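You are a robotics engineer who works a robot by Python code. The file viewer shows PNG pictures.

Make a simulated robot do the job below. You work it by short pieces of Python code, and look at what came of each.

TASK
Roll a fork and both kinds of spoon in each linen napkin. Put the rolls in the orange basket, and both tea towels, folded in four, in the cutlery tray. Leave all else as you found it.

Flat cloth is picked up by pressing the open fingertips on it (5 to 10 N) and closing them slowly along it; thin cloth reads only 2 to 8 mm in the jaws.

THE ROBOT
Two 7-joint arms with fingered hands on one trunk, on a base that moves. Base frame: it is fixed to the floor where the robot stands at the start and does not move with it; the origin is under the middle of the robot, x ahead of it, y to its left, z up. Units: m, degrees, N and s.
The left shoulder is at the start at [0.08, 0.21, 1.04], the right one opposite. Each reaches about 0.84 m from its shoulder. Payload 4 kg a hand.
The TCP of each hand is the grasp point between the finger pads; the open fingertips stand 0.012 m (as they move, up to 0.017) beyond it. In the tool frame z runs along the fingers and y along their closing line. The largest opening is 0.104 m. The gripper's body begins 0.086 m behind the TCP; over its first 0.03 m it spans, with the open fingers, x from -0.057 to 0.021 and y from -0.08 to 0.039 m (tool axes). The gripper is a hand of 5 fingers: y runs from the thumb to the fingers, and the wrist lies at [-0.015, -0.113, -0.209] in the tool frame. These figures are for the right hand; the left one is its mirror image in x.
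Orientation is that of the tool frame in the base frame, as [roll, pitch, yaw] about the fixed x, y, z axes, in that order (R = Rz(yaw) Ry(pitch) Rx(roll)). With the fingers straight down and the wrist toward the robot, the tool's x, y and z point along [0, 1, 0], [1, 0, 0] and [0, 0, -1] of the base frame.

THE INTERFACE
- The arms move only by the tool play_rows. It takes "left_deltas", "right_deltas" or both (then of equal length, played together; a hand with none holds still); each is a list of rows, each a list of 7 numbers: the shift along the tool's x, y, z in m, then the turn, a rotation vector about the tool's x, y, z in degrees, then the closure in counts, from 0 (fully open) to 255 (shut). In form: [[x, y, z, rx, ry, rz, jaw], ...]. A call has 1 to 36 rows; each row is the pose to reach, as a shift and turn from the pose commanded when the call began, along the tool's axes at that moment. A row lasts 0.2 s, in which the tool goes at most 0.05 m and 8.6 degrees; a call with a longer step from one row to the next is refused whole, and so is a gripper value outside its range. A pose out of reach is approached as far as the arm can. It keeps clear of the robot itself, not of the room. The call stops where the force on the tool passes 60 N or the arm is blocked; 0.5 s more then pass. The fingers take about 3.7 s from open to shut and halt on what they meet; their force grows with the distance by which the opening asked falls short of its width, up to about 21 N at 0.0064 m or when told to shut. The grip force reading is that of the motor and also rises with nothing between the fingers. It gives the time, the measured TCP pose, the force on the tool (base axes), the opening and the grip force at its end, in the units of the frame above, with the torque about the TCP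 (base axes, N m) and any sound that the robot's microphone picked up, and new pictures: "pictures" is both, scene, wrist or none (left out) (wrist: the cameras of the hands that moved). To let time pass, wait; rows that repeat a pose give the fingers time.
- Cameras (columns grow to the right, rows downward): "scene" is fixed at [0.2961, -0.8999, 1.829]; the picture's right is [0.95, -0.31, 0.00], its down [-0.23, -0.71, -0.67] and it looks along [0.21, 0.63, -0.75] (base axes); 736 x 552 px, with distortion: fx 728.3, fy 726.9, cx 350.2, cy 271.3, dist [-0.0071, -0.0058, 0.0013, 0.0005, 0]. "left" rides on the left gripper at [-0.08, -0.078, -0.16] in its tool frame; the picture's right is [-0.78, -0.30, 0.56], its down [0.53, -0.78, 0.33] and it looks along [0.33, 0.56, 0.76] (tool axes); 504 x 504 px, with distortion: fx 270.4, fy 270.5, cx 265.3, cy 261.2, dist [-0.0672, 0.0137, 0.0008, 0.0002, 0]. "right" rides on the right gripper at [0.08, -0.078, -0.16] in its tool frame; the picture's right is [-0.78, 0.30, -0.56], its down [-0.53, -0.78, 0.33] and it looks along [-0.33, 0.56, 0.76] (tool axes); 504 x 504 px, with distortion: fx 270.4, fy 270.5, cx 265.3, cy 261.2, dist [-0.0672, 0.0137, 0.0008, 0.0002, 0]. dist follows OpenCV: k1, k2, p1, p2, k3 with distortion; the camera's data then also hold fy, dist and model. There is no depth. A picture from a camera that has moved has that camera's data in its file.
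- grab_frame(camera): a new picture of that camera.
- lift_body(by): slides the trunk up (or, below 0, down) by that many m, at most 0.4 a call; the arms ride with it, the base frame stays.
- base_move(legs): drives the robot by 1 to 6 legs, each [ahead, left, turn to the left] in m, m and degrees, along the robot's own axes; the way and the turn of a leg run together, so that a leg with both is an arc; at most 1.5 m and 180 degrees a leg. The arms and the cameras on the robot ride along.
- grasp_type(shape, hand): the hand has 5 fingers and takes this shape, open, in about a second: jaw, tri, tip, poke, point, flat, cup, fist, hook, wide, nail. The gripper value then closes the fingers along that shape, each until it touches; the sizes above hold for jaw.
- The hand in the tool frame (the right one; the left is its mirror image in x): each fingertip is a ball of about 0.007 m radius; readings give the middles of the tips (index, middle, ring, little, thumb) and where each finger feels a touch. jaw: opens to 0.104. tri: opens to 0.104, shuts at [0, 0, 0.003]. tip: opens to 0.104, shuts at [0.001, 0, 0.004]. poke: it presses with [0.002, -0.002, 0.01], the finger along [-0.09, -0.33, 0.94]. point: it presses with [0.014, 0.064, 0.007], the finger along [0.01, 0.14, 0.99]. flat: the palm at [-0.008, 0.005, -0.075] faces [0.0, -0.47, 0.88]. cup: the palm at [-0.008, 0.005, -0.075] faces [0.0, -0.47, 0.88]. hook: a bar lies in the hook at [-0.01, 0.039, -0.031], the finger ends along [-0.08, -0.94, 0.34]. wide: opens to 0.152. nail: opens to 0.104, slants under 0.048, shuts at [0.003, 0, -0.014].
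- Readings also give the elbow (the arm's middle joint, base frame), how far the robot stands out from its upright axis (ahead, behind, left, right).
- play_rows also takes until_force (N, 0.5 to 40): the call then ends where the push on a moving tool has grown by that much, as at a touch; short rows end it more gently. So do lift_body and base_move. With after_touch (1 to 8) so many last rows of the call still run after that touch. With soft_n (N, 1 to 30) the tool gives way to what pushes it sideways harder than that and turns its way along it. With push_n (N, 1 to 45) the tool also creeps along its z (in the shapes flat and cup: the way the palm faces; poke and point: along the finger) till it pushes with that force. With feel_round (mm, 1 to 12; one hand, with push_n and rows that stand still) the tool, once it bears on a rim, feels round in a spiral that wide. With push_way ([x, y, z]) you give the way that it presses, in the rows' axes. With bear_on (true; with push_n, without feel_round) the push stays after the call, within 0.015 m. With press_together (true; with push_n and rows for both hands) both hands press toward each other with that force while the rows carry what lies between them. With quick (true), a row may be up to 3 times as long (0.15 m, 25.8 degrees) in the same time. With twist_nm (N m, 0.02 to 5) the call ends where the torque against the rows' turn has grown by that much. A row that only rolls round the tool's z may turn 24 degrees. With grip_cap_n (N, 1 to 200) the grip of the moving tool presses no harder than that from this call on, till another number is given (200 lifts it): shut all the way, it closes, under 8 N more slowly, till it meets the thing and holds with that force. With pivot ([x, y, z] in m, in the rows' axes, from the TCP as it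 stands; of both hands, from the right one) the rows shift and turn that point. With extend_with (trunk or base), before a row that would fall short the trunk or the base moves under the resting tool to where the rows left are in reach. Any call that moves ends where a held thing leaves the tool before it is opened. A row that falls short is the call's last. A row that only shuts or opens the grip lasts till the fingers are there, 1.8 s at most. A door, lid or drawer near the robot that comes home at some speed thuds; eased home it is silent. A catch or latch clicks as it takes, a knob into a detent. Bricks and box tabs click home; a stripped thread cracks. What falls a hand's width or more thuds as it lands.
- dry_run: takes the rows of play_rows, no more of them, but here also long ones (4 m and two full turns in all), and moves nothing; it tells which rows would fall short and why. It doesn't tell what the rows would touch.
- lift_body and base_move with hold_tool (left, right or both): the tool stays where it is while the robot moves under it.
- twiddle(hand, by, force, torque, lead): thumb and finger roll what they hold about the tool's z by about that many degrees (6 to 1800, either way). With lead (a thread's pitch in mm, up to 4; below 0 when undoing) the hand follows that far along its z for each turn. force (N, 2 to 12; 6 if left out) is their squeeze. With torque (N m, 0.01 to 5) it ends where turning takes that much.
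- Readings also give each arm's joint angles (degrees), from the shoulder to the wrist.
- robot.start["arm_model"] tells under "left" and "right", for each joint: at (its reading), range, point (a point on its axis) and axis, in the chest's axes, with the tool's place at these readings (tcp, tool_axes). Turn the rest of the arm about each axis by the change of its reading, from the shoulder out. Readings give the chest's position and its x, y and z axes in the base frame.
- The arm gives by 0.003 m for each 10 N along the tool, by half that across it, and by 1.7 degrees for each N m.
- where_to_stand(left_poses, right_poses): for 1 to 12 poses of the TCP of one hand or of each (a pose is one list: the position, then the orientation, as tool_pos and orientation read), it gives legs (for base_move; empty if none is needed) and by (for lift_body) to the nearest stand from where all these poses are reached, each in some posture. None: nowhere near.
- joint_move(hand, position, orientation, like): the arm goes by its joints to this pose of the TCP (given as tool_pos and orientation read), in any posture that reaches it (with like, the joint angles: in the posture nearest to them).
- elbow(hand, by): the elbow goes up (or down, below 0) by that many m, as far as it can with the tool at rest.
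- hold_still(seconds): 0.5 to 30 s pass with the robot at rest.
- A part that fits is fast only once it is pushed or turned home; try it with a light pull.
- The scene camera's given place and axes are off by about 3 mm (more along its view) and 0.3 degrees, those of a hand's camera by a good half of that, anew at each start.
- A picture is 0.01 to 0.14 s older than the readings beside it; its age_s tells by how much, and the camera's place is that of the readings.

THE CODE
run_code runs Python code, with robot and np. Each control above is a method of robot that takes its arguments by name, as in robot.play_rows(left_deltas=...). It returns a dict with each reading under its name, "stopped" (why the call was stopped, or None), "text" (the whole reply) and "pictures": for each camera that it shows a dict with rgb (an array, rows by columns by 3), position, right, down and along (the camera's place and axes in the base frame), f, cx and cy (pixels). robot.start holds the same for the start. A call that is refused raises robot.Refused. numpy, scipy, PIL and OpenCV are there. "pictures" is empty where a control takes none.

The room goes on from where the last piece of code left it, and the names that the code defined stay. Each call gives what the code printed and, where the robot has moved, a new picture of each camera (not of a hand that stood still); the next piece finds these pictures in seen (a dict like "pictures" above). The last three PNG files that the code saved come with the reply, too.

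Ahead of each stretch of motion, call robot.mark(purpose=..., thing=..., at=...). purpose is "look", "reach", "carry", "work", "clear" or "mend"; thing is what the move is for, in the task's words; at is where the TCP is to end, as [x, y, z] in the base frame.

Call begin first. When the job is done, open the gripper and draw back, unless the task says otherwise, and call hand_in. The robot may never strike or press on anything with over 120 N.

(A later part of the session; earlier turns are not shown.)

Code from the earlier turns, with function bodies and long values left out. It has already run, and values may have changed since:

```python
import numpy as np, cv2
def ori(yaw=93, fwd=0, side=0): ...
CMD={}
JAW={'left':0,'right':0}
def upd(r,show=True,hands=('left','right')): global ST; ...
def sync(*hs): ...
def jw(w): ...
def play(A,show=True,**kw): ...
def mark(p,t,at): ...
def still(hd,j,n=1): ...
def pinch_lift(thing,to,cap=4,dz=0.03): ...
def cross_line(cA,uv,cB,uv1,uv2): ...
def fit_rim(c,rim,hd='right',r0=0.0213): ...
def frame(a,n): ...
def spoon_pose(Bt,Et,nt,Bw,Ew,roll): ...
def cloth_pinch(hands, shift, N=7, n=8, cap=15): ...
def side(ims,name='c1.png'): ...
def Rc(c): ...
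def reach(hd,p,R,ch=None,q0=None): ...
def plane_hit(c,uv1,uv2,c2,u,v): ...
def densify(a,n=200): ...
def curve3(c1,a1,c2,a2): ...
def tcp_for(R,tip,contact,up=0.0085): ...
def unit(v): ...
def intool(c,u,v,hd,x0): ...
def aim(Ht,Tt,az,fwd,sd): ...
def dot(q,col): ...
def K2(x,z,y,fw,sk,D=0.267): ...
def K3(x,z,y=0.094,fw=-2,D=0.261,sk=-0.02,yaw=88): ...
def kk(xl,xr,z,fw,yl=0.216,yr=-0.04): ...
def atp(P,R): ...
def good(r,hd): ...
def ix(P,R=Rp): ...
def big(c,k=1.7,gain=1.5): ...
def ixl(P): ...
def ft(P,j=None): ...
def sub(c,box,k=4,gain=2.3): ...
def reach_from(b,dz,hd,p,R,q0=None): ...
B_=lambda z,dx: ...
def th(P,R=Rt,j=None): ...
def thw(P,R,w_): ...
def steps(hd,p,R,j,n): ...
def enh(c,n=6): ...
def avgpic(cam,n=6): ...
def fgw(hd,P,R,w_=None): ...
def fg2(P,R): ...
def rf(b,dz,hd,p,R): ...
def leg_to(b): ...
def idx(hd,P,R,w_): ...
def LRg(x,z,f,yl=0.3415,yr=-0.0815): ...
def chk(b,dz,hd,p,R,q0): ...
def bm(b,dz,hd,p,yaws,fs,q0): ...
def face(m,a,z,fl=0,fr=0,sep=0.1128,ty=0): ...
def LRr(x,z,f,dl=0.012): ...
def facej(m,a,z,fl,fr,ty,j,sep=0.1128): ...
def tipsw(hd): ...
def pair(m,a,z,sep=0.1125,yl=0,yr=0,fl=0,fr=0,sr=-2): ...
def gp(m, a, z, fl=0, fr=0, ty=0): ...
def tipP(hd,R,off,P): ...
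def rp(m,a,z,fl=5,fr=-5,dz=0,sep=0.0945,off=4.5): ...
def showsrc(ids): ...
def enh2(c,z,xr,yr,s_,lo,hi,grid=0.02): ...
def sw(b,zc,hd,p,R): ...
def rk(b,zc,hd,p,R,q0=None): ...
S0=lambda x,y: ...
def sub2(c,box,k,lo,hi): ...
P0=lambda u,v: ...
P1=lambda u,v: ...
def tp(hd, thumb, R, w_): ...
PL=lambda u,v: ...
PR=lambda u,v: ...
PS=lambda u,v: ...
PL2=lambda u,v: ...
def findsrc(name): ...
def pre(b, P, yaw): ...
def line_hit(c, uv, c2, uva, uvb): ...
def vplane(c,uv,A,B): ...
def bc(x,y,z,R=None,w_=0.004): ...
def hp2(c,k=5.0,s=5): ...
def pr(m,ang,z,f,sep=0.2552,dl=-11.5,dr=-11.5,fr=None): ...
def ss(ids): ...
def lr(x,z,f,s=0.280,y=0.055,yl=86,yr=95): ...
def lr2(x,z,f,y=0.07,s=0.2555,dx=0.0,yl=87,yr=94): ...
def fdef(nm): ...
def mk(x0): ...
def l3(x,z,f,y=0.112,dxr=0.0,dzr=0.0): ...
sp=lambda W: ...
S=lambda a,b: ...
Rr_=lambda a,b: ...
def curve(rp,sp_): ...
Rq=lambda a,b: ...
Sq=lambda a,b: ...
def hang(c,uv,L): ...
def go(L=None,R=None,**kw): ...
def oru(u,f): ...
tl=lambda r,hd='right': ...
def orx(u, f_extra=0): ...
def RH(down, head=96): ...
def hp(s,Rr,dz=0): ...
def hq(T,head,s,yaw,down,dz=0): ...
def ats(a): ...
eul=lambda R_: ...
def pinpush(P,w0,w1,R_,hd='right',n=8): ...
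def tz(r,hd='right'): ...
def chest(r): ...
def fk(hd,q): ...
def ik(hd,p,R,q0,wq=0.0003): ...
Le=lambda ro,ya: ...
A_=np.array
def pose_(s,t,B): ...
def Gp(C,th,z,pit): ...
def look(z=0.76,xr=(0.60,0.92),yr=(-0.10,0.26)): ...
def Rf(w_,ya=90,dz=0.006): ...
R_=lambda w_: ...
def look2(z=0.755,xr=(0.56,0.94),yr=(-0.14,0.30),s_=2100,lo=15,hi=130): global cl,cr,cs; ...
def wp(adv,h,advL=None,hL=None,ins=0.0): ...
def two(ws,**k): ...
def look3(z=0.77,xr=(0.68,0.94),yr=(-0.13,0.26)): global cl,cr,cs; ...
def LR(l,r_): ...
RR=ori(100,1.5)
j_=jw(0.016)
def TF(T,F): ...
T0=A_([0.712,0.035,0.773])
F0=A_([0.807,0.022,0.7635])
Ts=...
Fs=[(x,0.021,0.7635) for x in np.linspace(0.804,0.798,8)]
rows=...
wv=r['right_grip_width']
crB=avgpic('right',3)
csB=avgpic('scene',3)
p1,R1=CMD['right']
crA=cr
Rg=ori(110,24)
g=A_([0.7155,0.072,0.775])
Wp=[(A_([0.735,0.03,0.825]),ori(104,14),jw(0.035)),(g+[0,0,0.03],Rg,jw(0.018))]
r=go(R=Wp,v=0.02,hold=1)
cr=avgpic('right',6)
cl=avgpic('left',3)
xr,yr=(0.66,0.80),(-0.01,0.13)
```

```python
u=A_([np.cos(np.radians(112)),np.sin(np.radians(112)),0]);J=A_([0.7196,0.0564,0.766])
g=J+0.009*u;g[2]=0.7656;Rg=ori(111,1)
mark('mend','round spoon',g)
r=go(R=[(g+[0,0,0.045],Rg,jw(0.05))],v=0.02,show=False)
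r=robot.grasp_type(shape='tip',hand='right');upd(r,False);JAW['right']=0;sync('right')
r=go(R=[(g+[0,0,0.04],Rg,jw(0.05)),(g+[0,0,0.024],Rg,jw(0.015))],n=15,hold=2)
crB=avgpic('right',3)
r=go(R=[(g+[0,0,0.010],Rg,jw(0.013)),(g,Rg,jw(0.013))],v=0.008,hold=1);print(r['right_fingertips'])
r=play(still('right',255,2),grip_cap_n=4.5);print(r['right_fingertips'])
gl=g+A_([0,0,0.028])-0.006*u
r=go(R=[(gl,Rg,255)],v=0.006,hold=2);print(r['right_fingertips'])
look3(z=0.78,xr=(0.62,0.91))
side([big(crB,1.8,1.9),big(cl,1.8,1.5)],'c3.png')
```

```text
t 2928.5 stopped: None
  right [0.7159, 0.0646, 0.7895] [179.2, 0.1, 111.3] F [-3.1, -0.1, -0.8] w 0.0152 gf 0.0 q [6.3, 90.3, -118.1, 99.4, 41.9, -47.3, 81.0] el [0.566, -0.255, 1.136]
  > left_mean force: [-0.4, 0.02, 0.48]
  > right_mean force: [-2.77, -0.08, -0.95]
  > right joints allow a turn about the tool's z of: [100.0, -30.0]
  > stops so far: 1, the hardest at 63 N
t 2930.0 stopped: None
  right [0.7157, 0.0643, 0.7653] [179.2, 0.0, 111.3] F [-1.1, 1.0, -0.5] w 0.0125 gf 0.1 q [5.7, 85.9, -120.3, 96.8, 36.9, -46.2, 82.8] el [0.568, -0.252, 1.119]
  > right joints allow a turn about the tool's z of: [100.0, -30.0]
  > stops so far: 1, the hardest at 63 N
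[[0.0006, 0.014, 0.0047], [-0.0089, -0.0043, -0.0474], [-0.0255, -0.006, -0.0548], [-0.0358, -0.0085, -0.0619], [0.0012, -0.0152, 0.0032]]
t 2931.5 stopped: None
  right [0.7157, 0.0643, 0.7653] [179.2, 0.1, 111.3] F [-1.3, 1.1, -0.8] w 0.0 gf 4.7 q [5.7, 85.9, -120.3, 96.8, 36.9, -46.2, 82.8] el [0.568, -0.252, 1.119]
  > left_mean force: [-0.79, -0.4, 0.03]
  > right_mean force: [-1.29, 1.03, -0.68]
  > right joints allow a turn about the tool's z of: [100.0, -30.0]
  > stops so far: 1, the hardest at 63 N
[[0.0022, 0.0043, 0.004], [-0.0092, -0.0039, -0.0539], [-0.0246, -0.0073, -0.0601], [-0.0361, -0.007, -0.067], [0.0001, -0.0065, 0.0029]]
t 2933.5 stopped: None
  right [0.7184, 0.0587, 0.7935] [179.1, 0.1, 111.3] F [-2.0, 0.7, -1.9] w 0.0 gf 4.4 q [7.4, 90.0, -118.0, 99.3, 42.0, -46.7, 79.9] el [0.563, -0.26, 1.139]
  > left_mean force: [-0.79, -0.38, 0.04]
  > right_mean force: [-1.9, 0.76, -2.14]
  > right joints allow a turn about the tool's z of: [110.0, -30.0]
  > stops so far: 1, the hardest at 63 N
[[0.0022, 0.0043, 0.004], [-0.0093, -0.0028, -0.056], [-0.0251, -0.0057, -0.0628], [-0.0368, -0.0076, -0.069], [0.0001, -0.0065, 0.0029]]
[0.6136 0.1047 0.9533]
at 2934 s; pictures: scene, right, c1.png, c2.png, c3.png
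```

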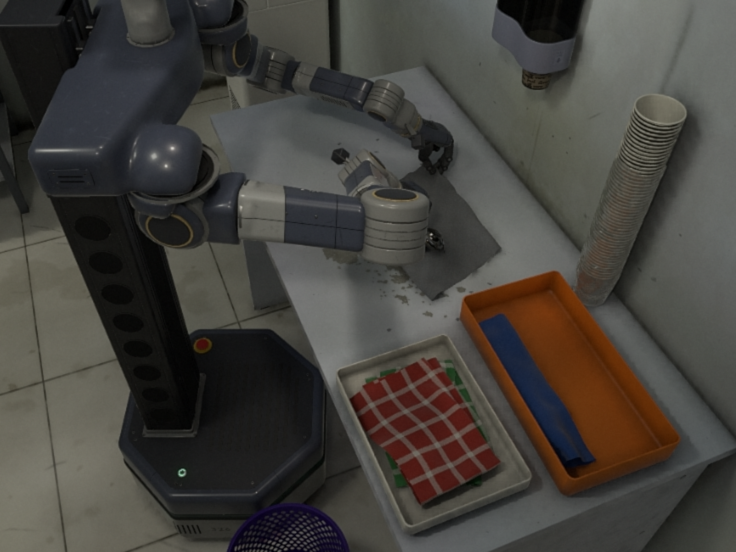

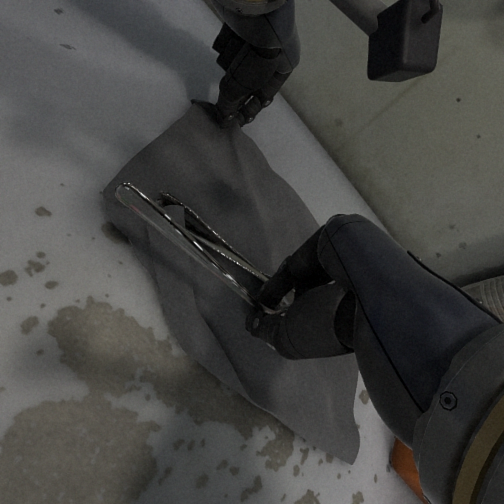

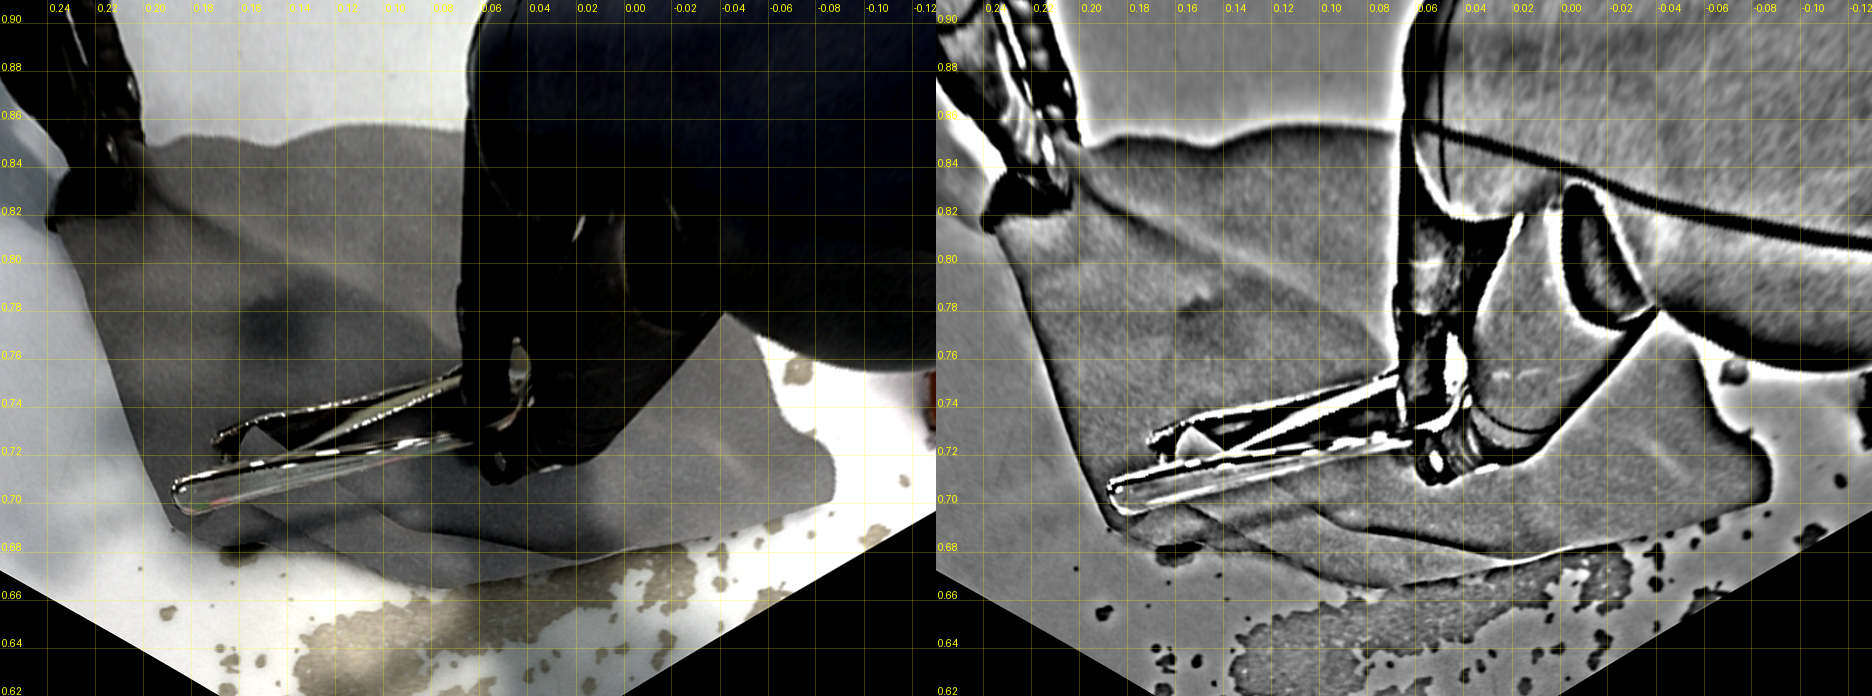

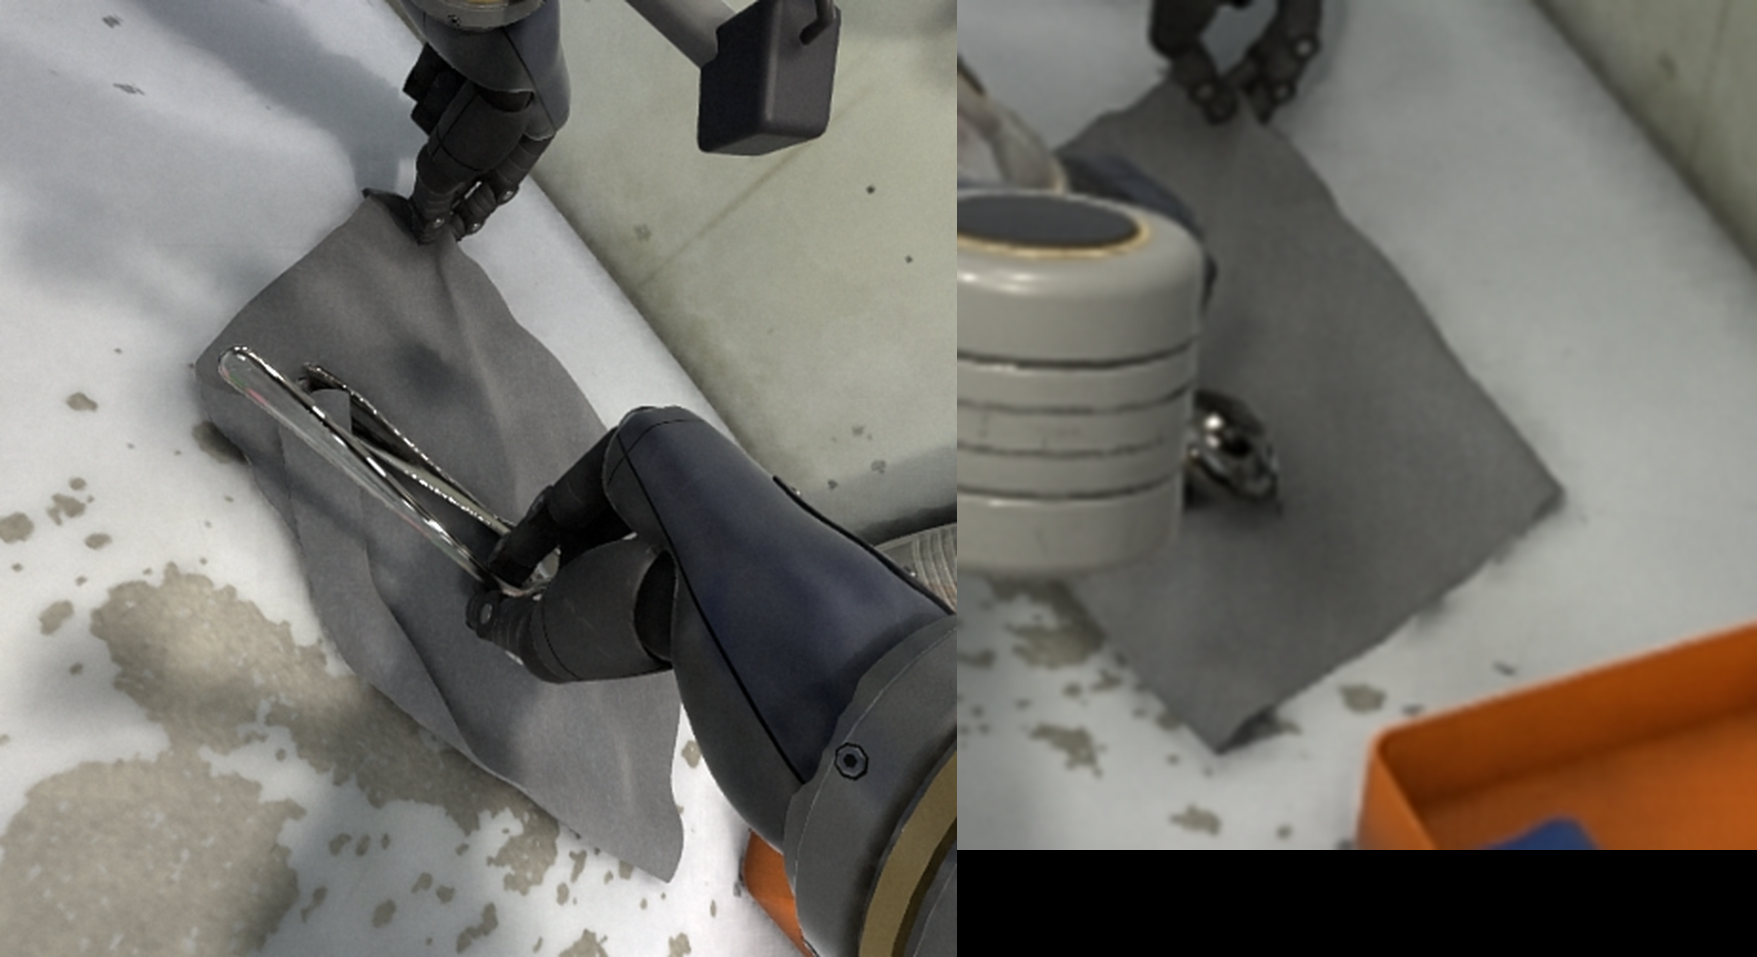

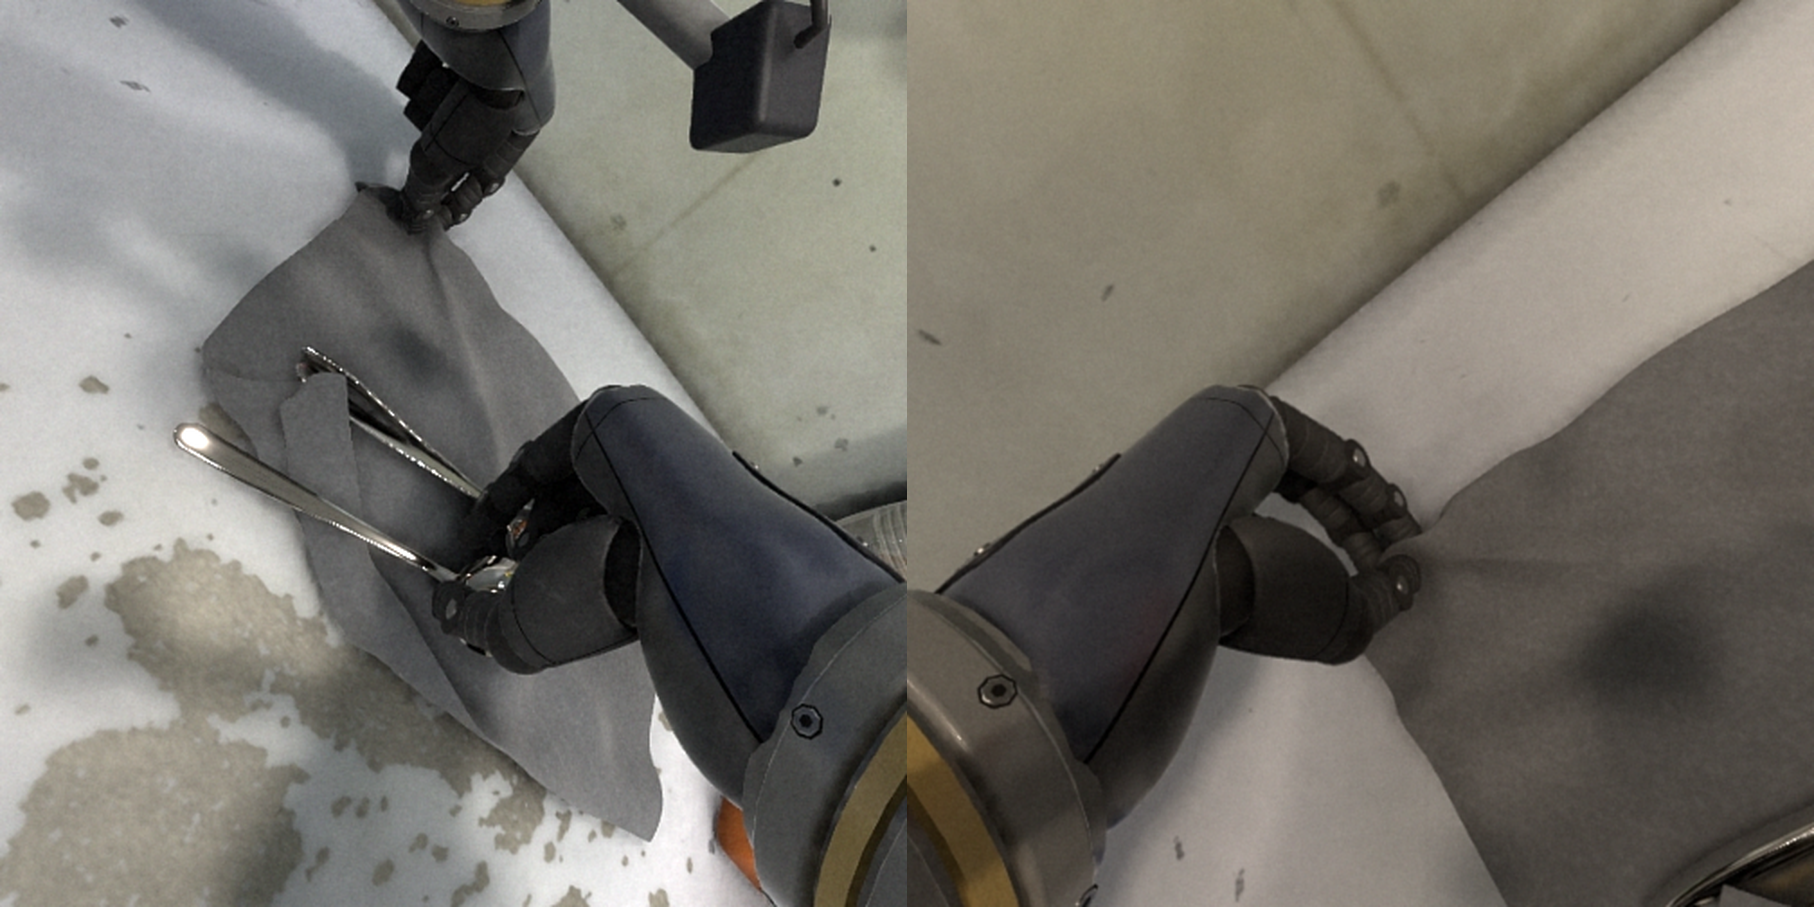

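```python
Wp=[(A_([0.729,0.037,0.795]),ori(109,1),255),(A_([0.745,0.033,0.795]),ori(104,1),255),(A_([0.760,0.035,0.794]),ori(99,1),255),(A_([0.761,0.048,0.783]),ori(97,1),255)]
mark('mend','round spoon',Wp[-1][0])
r=go(R=Wp,v=0.005,w=3,hold=2);print(r['right_fingertips'])
crB=avgpic('right',3);csB=avgpic('scene',3)
p1,R1=CMD['right']
mark('clear','round spoon',[0.76,-0.02,0.83])
r=play({'right':[(p1+[0,0,-0.0015],R1,jw(w_)) for w_ in(0.006,0.012,0.018,0.018)]},show=False)
r=go(R=[(p1+[0,0,0.012],R1,jw(0.022)),(p1+[0,-0.008,0.04],R1,jw(0.03)),(A_([0.75,-0.03,0.835]),ori(102,0),jw(0.07))],v=0.016,hold=1)
r=robot.grasp_type(shape='tri',hand='right');upd(r,False);JAW['right']=0;sync('right')
look3(z=0.765,xr=(0.64,0.93))
side([big(crB,1.8,1.9),sub2(csB,(380,170,520,310),6,0,170)],'c3.png')
```

```text
t 2937.4 stopped: None
  right [0.761, 0.0478, 0.7827] [179.2, 0.2, 97.3] F [-1.8, 0.6, -1.6] w 0.0 gf 3.1 q [3.2, 87.9, -116.8, 90.3, 44.0, -53.0, 86.9] el [0.573, -0.241, 1.126]
  > left_mean force: [-0.79, -0.4, 0.9]
  > right_mean force: [-1.94, 0.53, -1.76]
  > right joints allow a turn about the tool's z of: [80.0, -30.0]
  > stops so far: 1, the hardest at 63 N
[[0.0027, 0.0043, 0.0047], [-0.009, -0.0031, -0.0537], [-0.0249, -0.0054, -0.0607], [-0.0372, -0.0074, -0.0662], [0.0001, -0.0065, 0.0029]]
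t 2941.4 stopped: None
  right [0.7498, -0.0303, 0.8348] [-179.9, -0.1, 101.8] F [-1.9, 2.3, 1.0] w 0.0722 gf 0.1 q [19.6, 98.3, -115.7, 100.5, 54.0, -44.1, 72.9] el [0.523, -0.31, 1.181]
  > right joints allow a turn about the tool's z of: [140.0, -20.0]
  > stops so far: 1, the hardest at 63 N
[0.6567 0.0322 0.996 ]
at 2943 s; pictures: scene, right, c1.png, c2.png, c3.png
```

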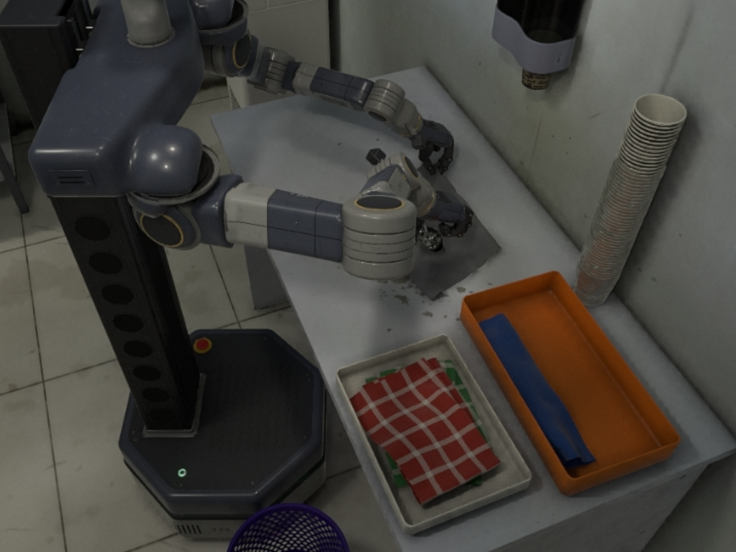

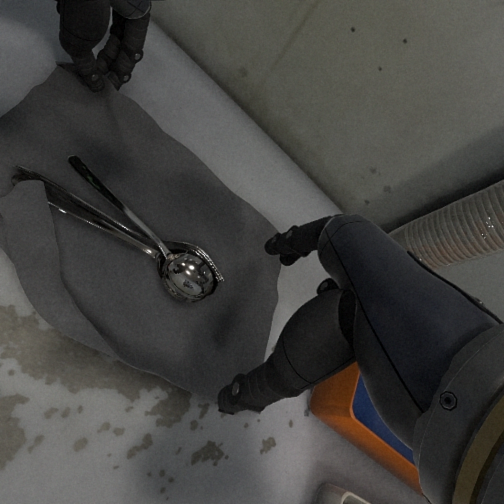

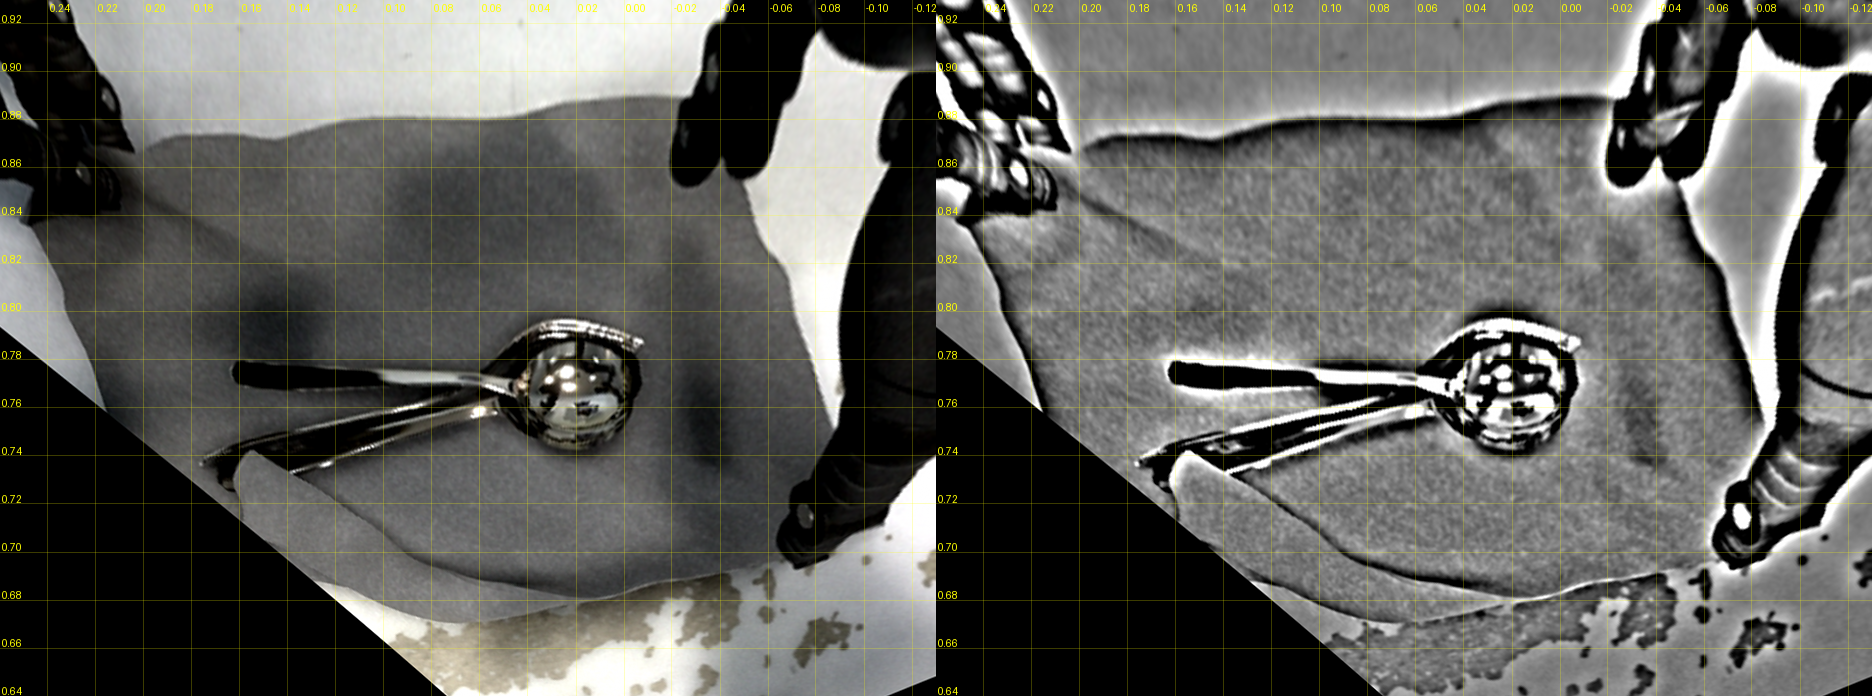

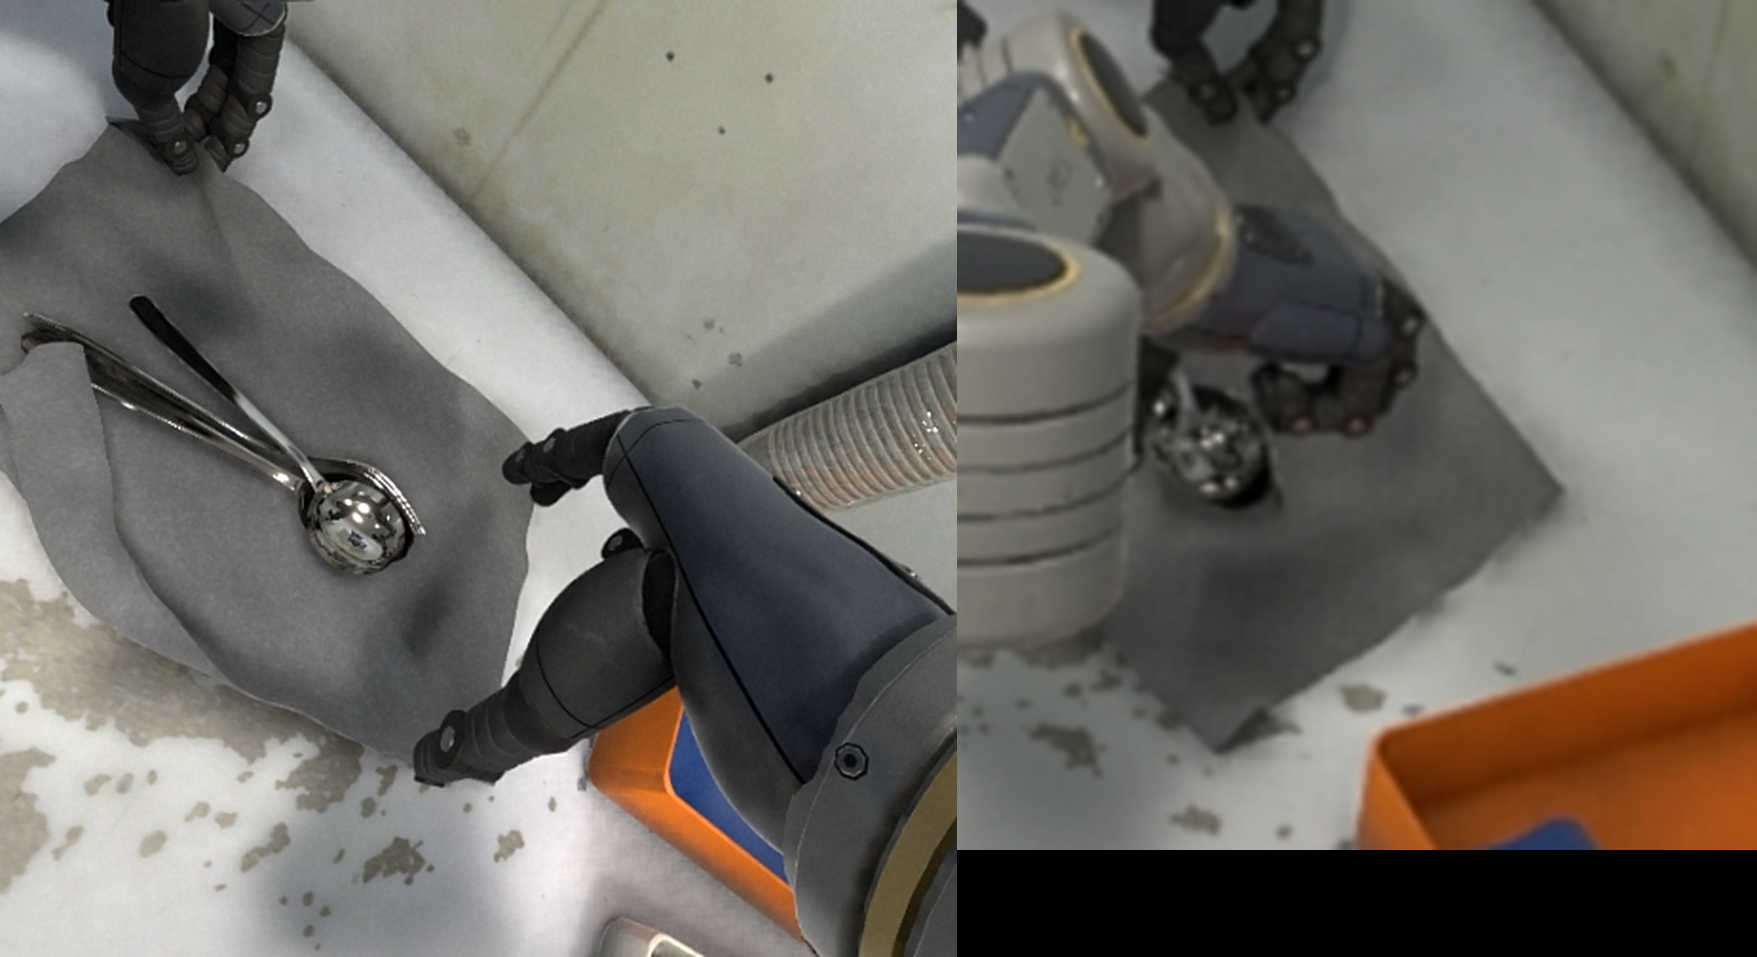

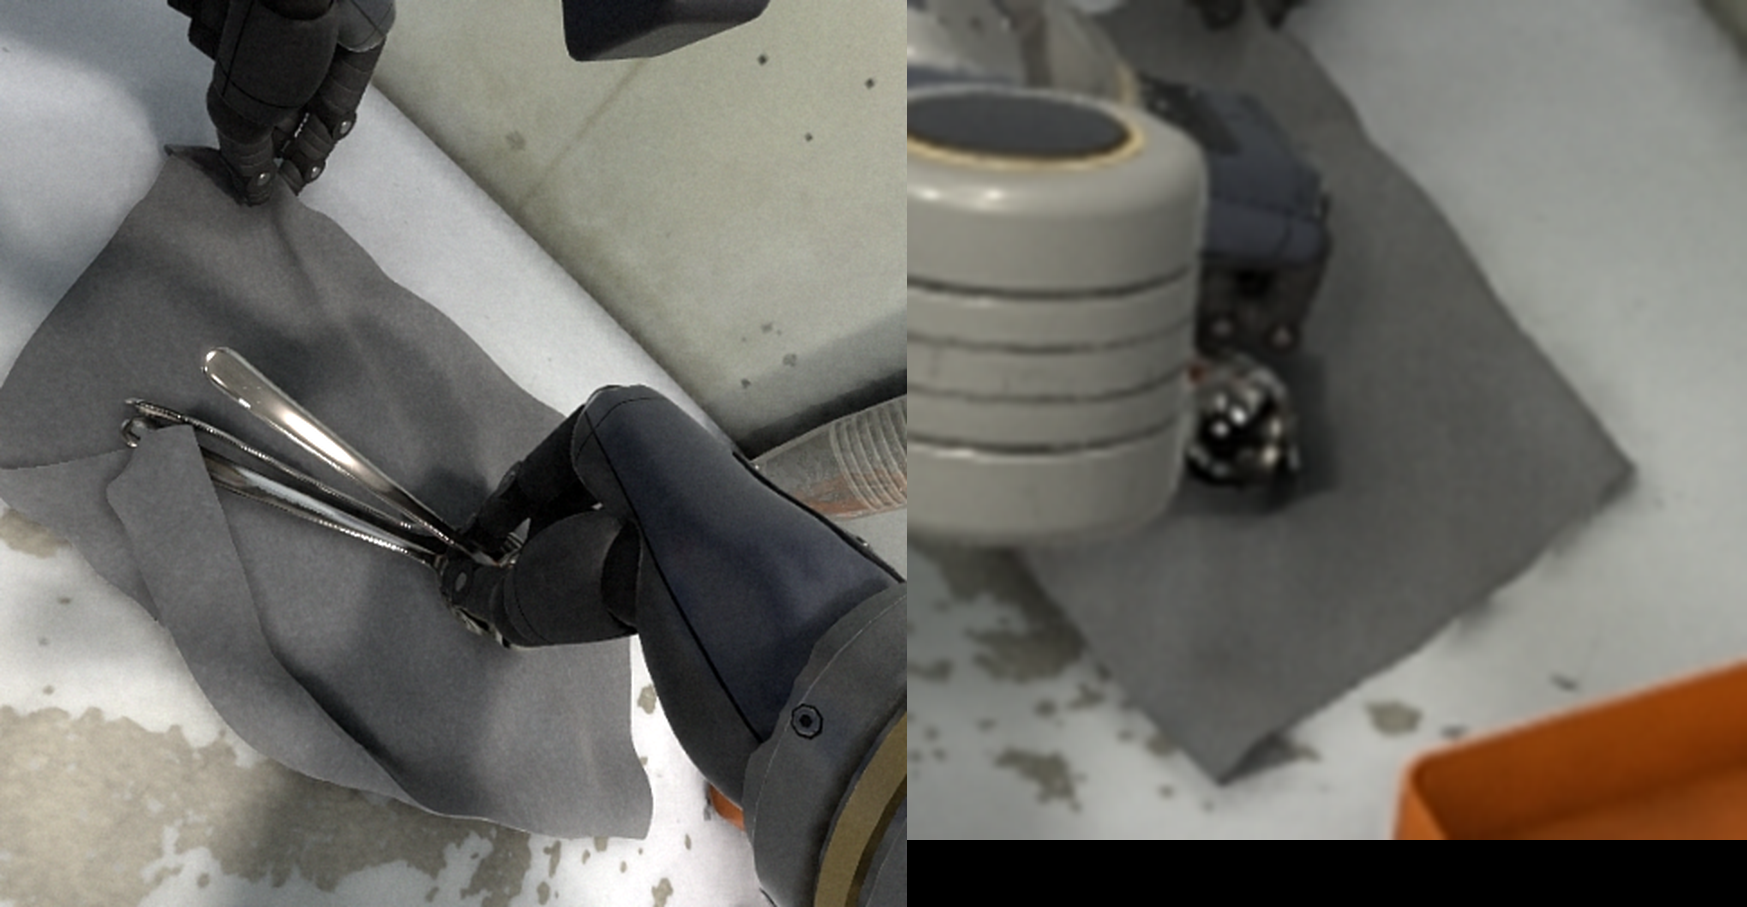

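```python
RR=ori(99,1)
g=A_([0.684,0.012,0.7672])
mark('reach','linen napkin',g)
r=go(R=[(A_([0.705,-0.002,0.812]),RR,jw(0.05)),(g+[0,0,0.022],RR,jw(0.032)),(g,RR,jw(0.030))],v=0.012,hold=1,show=False)
r=play({'right':[(g,RR,jw(w_)) for w_ in(0.022,0.014,0.006)]+[(g,RR,255)]*2},grip_cap_n=15)
gr_=good(r,'right');print(gr_)
if gr_[0]>=0.0135:
    Wp=[(A_([0.691,0.013,0.795]),RR,255),(A_([0.716,0.015,0.818]),RR,255),(A_([0.746,0.017,0.826]),RR,255),(A_([0.777,0.019,0.819]),RR,255),(A_([0.798,0.02,0.803]),RR,255)]
    mark('work','linen napkin',Wp[-1][0])
    r=go(R=Wp,v=0.009,hold=1);print(good(r,'right'))
look3(z=0.77,xr=(0.64,0.93))
side([big(cl,1.8,1.5)],'c3.png')
```

```text
t 2949.0 stopped: None
  right [0.6831, 0.0114, 0.7672] [178.9, 0.1, 99.2] F [-1.7, 2.0, 0.0] w 0.0057 gf 14.5 q [14.4, 84.3, -121.1, 107.7, 29.6, -57.8, 94.4] el [0.544, -0.291, 1.108]
  > left_mean force: [-0.6, -0.76, 0.27]
  > right_mean force: [-2.1, 1.69, 0.07]
  > right joints allow a turn about the tool's z of: [120.0, -360.0]
  > stops so far: 1, the hardest at 63 N
(0.0149, 0.0149)
t 2953.2 stopped: None
  right [0.7975, 0.02, 0.8031] [179.0, 0.1, 99.3] F [-2.9, 0.8, -1.0] w 0.0024 gf 14.7 q [7.1, 90.2, -115.0, 85.8, 50.9, -46.9, 74.9] el [0.564, -0.259, 1.138]
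  > right joints allow a turn about the tool's z of: [130.0, -20.0]
  > stops so far: 1, the hardest at 63 N
(0.0147, 0.0147)
[0.7038 0.0862 0.9627]
at 2954 s; pictures: scene, right, c1.png, c2.png, c3.png
```

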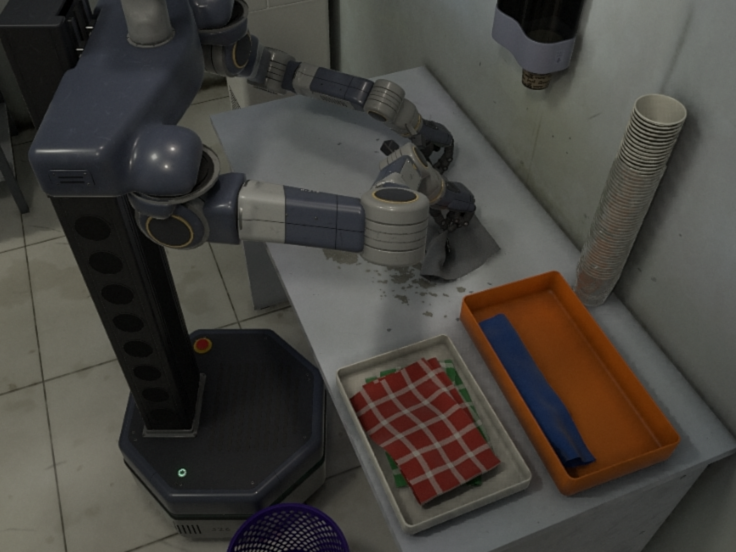

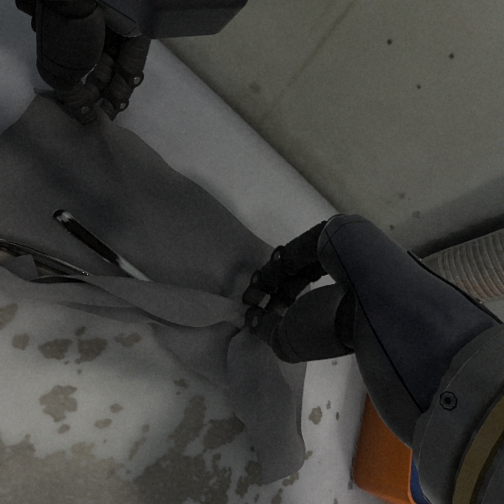

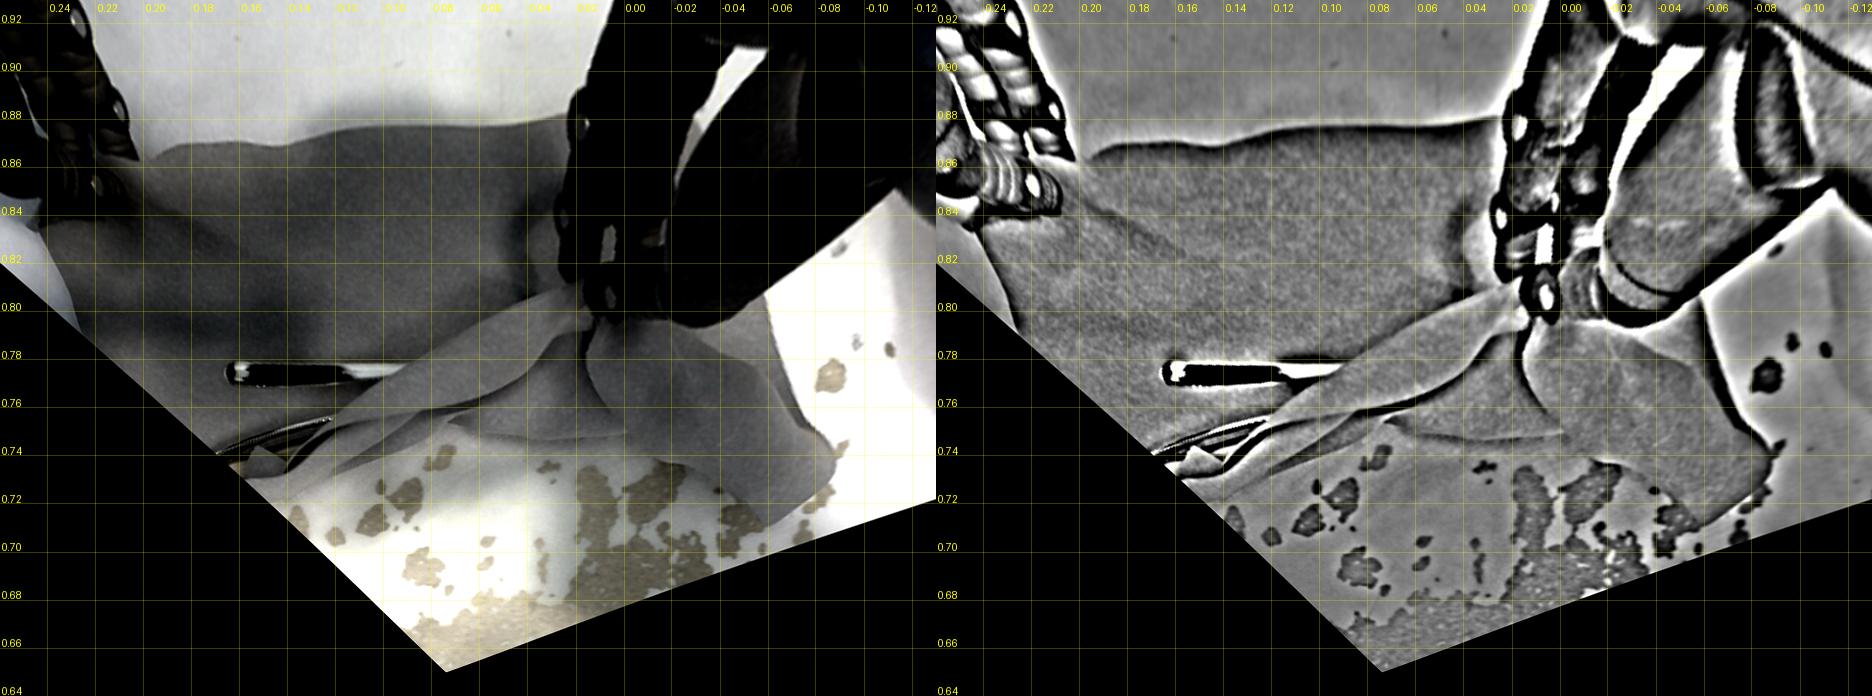

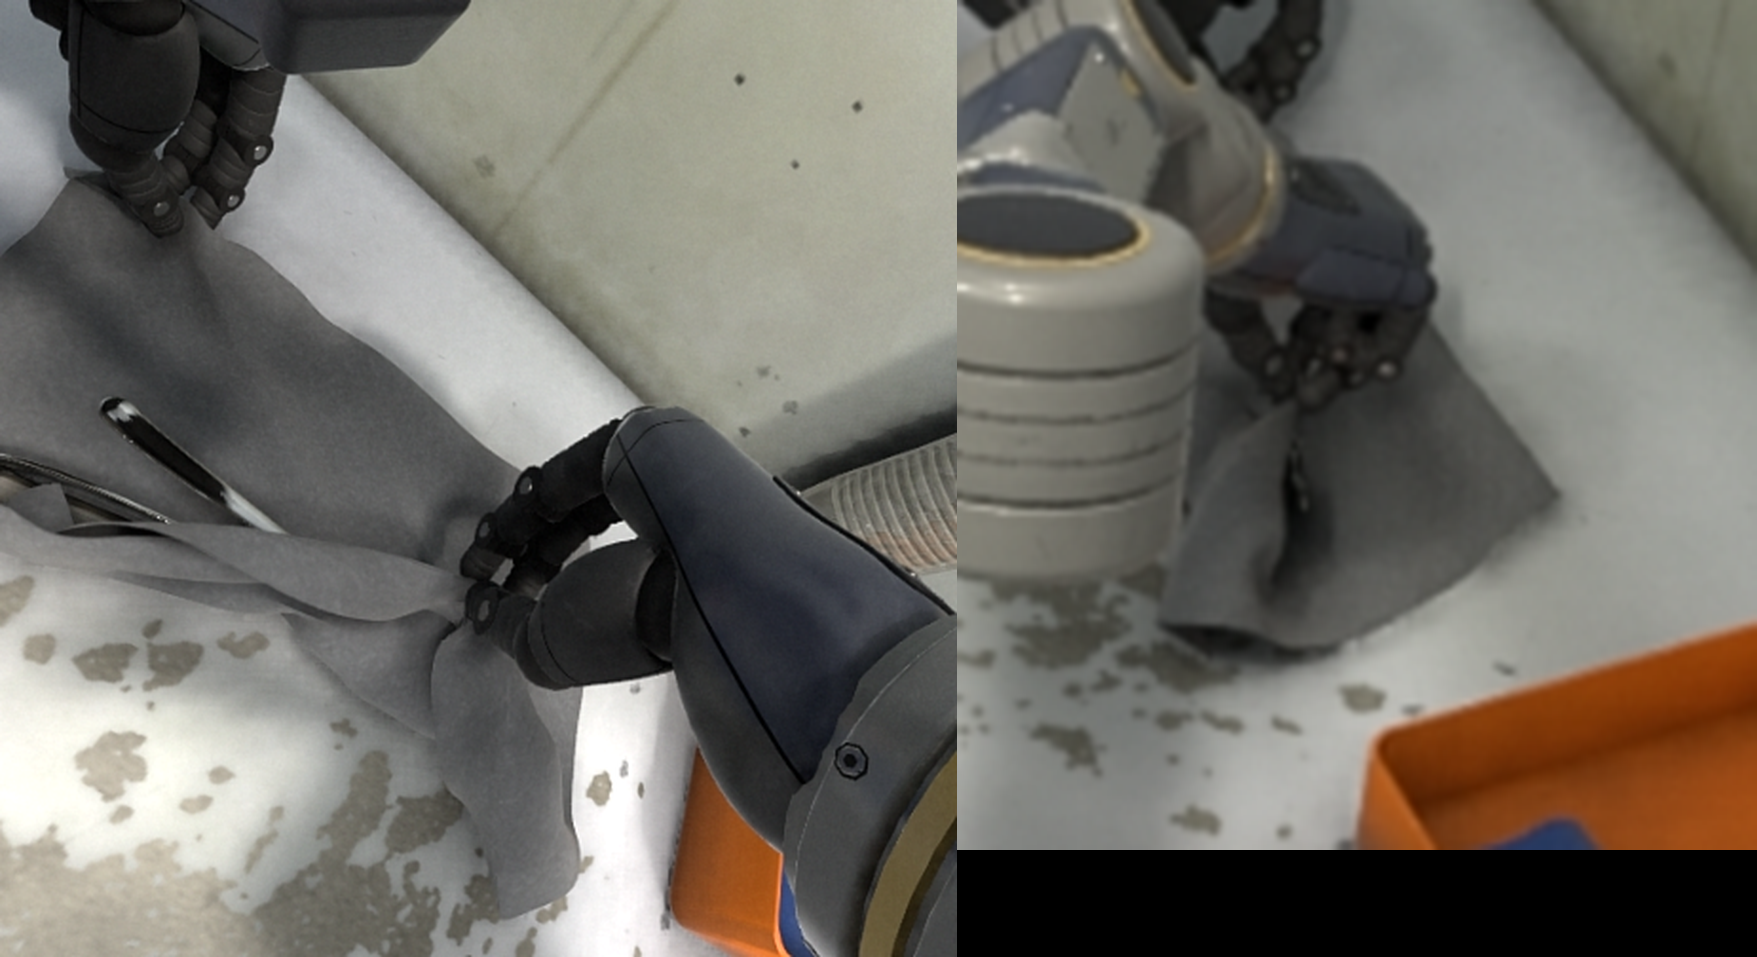

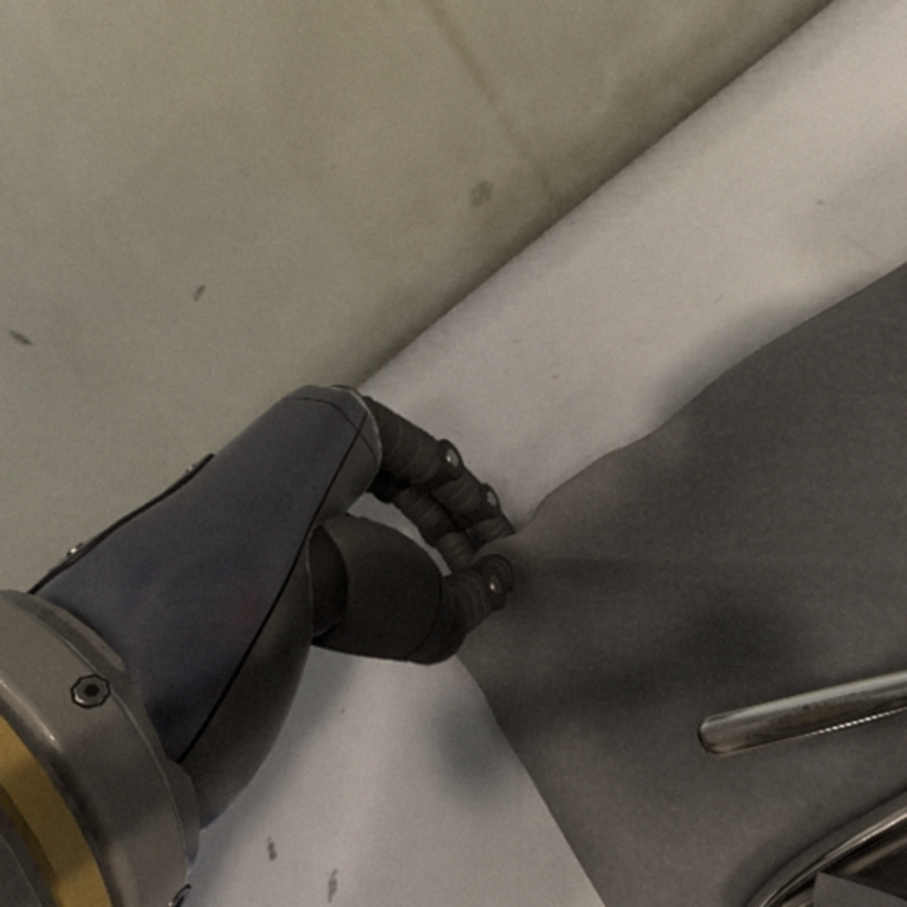

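```python
r=go(R=[(A_([0.803,0.02,0.791]),RR,255)],v=0.006,show=False)
pL,RL=CMD['left'];pR,_=CMD['right']
mark('clear','linen napkin',[0.735,-0.065,0.83])
r=play({'left':[(pL+[0.0035*i,0,0.0005*i],RL,jw(0.005+0.008*i)) for i in range(1,5)],'right':[(pR+[0.003*i,0,0.0005*i],RR,jw(0.003+0.007*i)) for i in range(1,5)]},show=False)
pL,_=CMD['left'];pR,_=CMD['right']
mark('reach','linen napkin',[0.735,-0.065,0.83])
r=go(L=[(pL+[0,0.003,0.03],RL,jw(0.04)),(A_([0.81,0.228,0.83]),ori(94,0),jw(0.04))],R=[(pR+[0,-0.003,0.03],RR,jw(0.036)),(A_([0.80,-0.04,0.84]),ori(100,0),jw(0.04))],v=0.02,show=False)
clB,crB=avgpic('left',4),avgpic('right',4)
r=go(L=[(A_([0.735,0.205,0.825]),ori(95,-3),jw(0.04))],R=[(A_([0.735,-0.068,0.83]),ori(100,0),jw(0.04))],v=0.02,hold=1);sync()
XR,YR=(0.64,0.93),(-0.13,0.27)
look2(z=0.768,xr=XR,yr=YR,s_=2300)
side([enh2(clB,0.768,XR,YR,2300,15,160),enh2(crB,0.768,XR,YR,2300,15,115)],'c3.png')
print(clB['position'],crB['position'],cl['position'],cr['position'])
```

```text
t 2960.3 stopped: None
  left [0.7347, 0.2047, 0.8247] [-177.1, -0.2, 95.1] F [-1.0, 0.1, 1.5] w 0.0387 gf 0.1 q [72.0, 47.7, -97.5, 127.3, 17.8, -97.7, 66.3] el [0.544, 0.476, 0.929]
  right [0.735, -0.0675, 0.8304] [-179.9, 0.1, 100.2] F [-1.9, 1.2, -0.4] w 0.0372 gf 0.1 q [27.2, 96.9, -115.4, 104.4, 51.1, -44.1, 71.5] el [0.496, -0.339, 1.174]
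  > left joints allow a turn about the tool's z of: [250.0, -20.0]
  > right joints allow a turn about the tool's z of: [140.0, -20.0]
  > stops so far: 1, the hardest at 63 N
[0.7376 0.1411 0.9896] [0.7082 0.0252 1.0015] [0.673  0.1183 0.9883] [ 0.6432 -0.0018  0.9914]
at 2960 s; pictures: scene, right, left, c1.png, c2.png, c3.png
```

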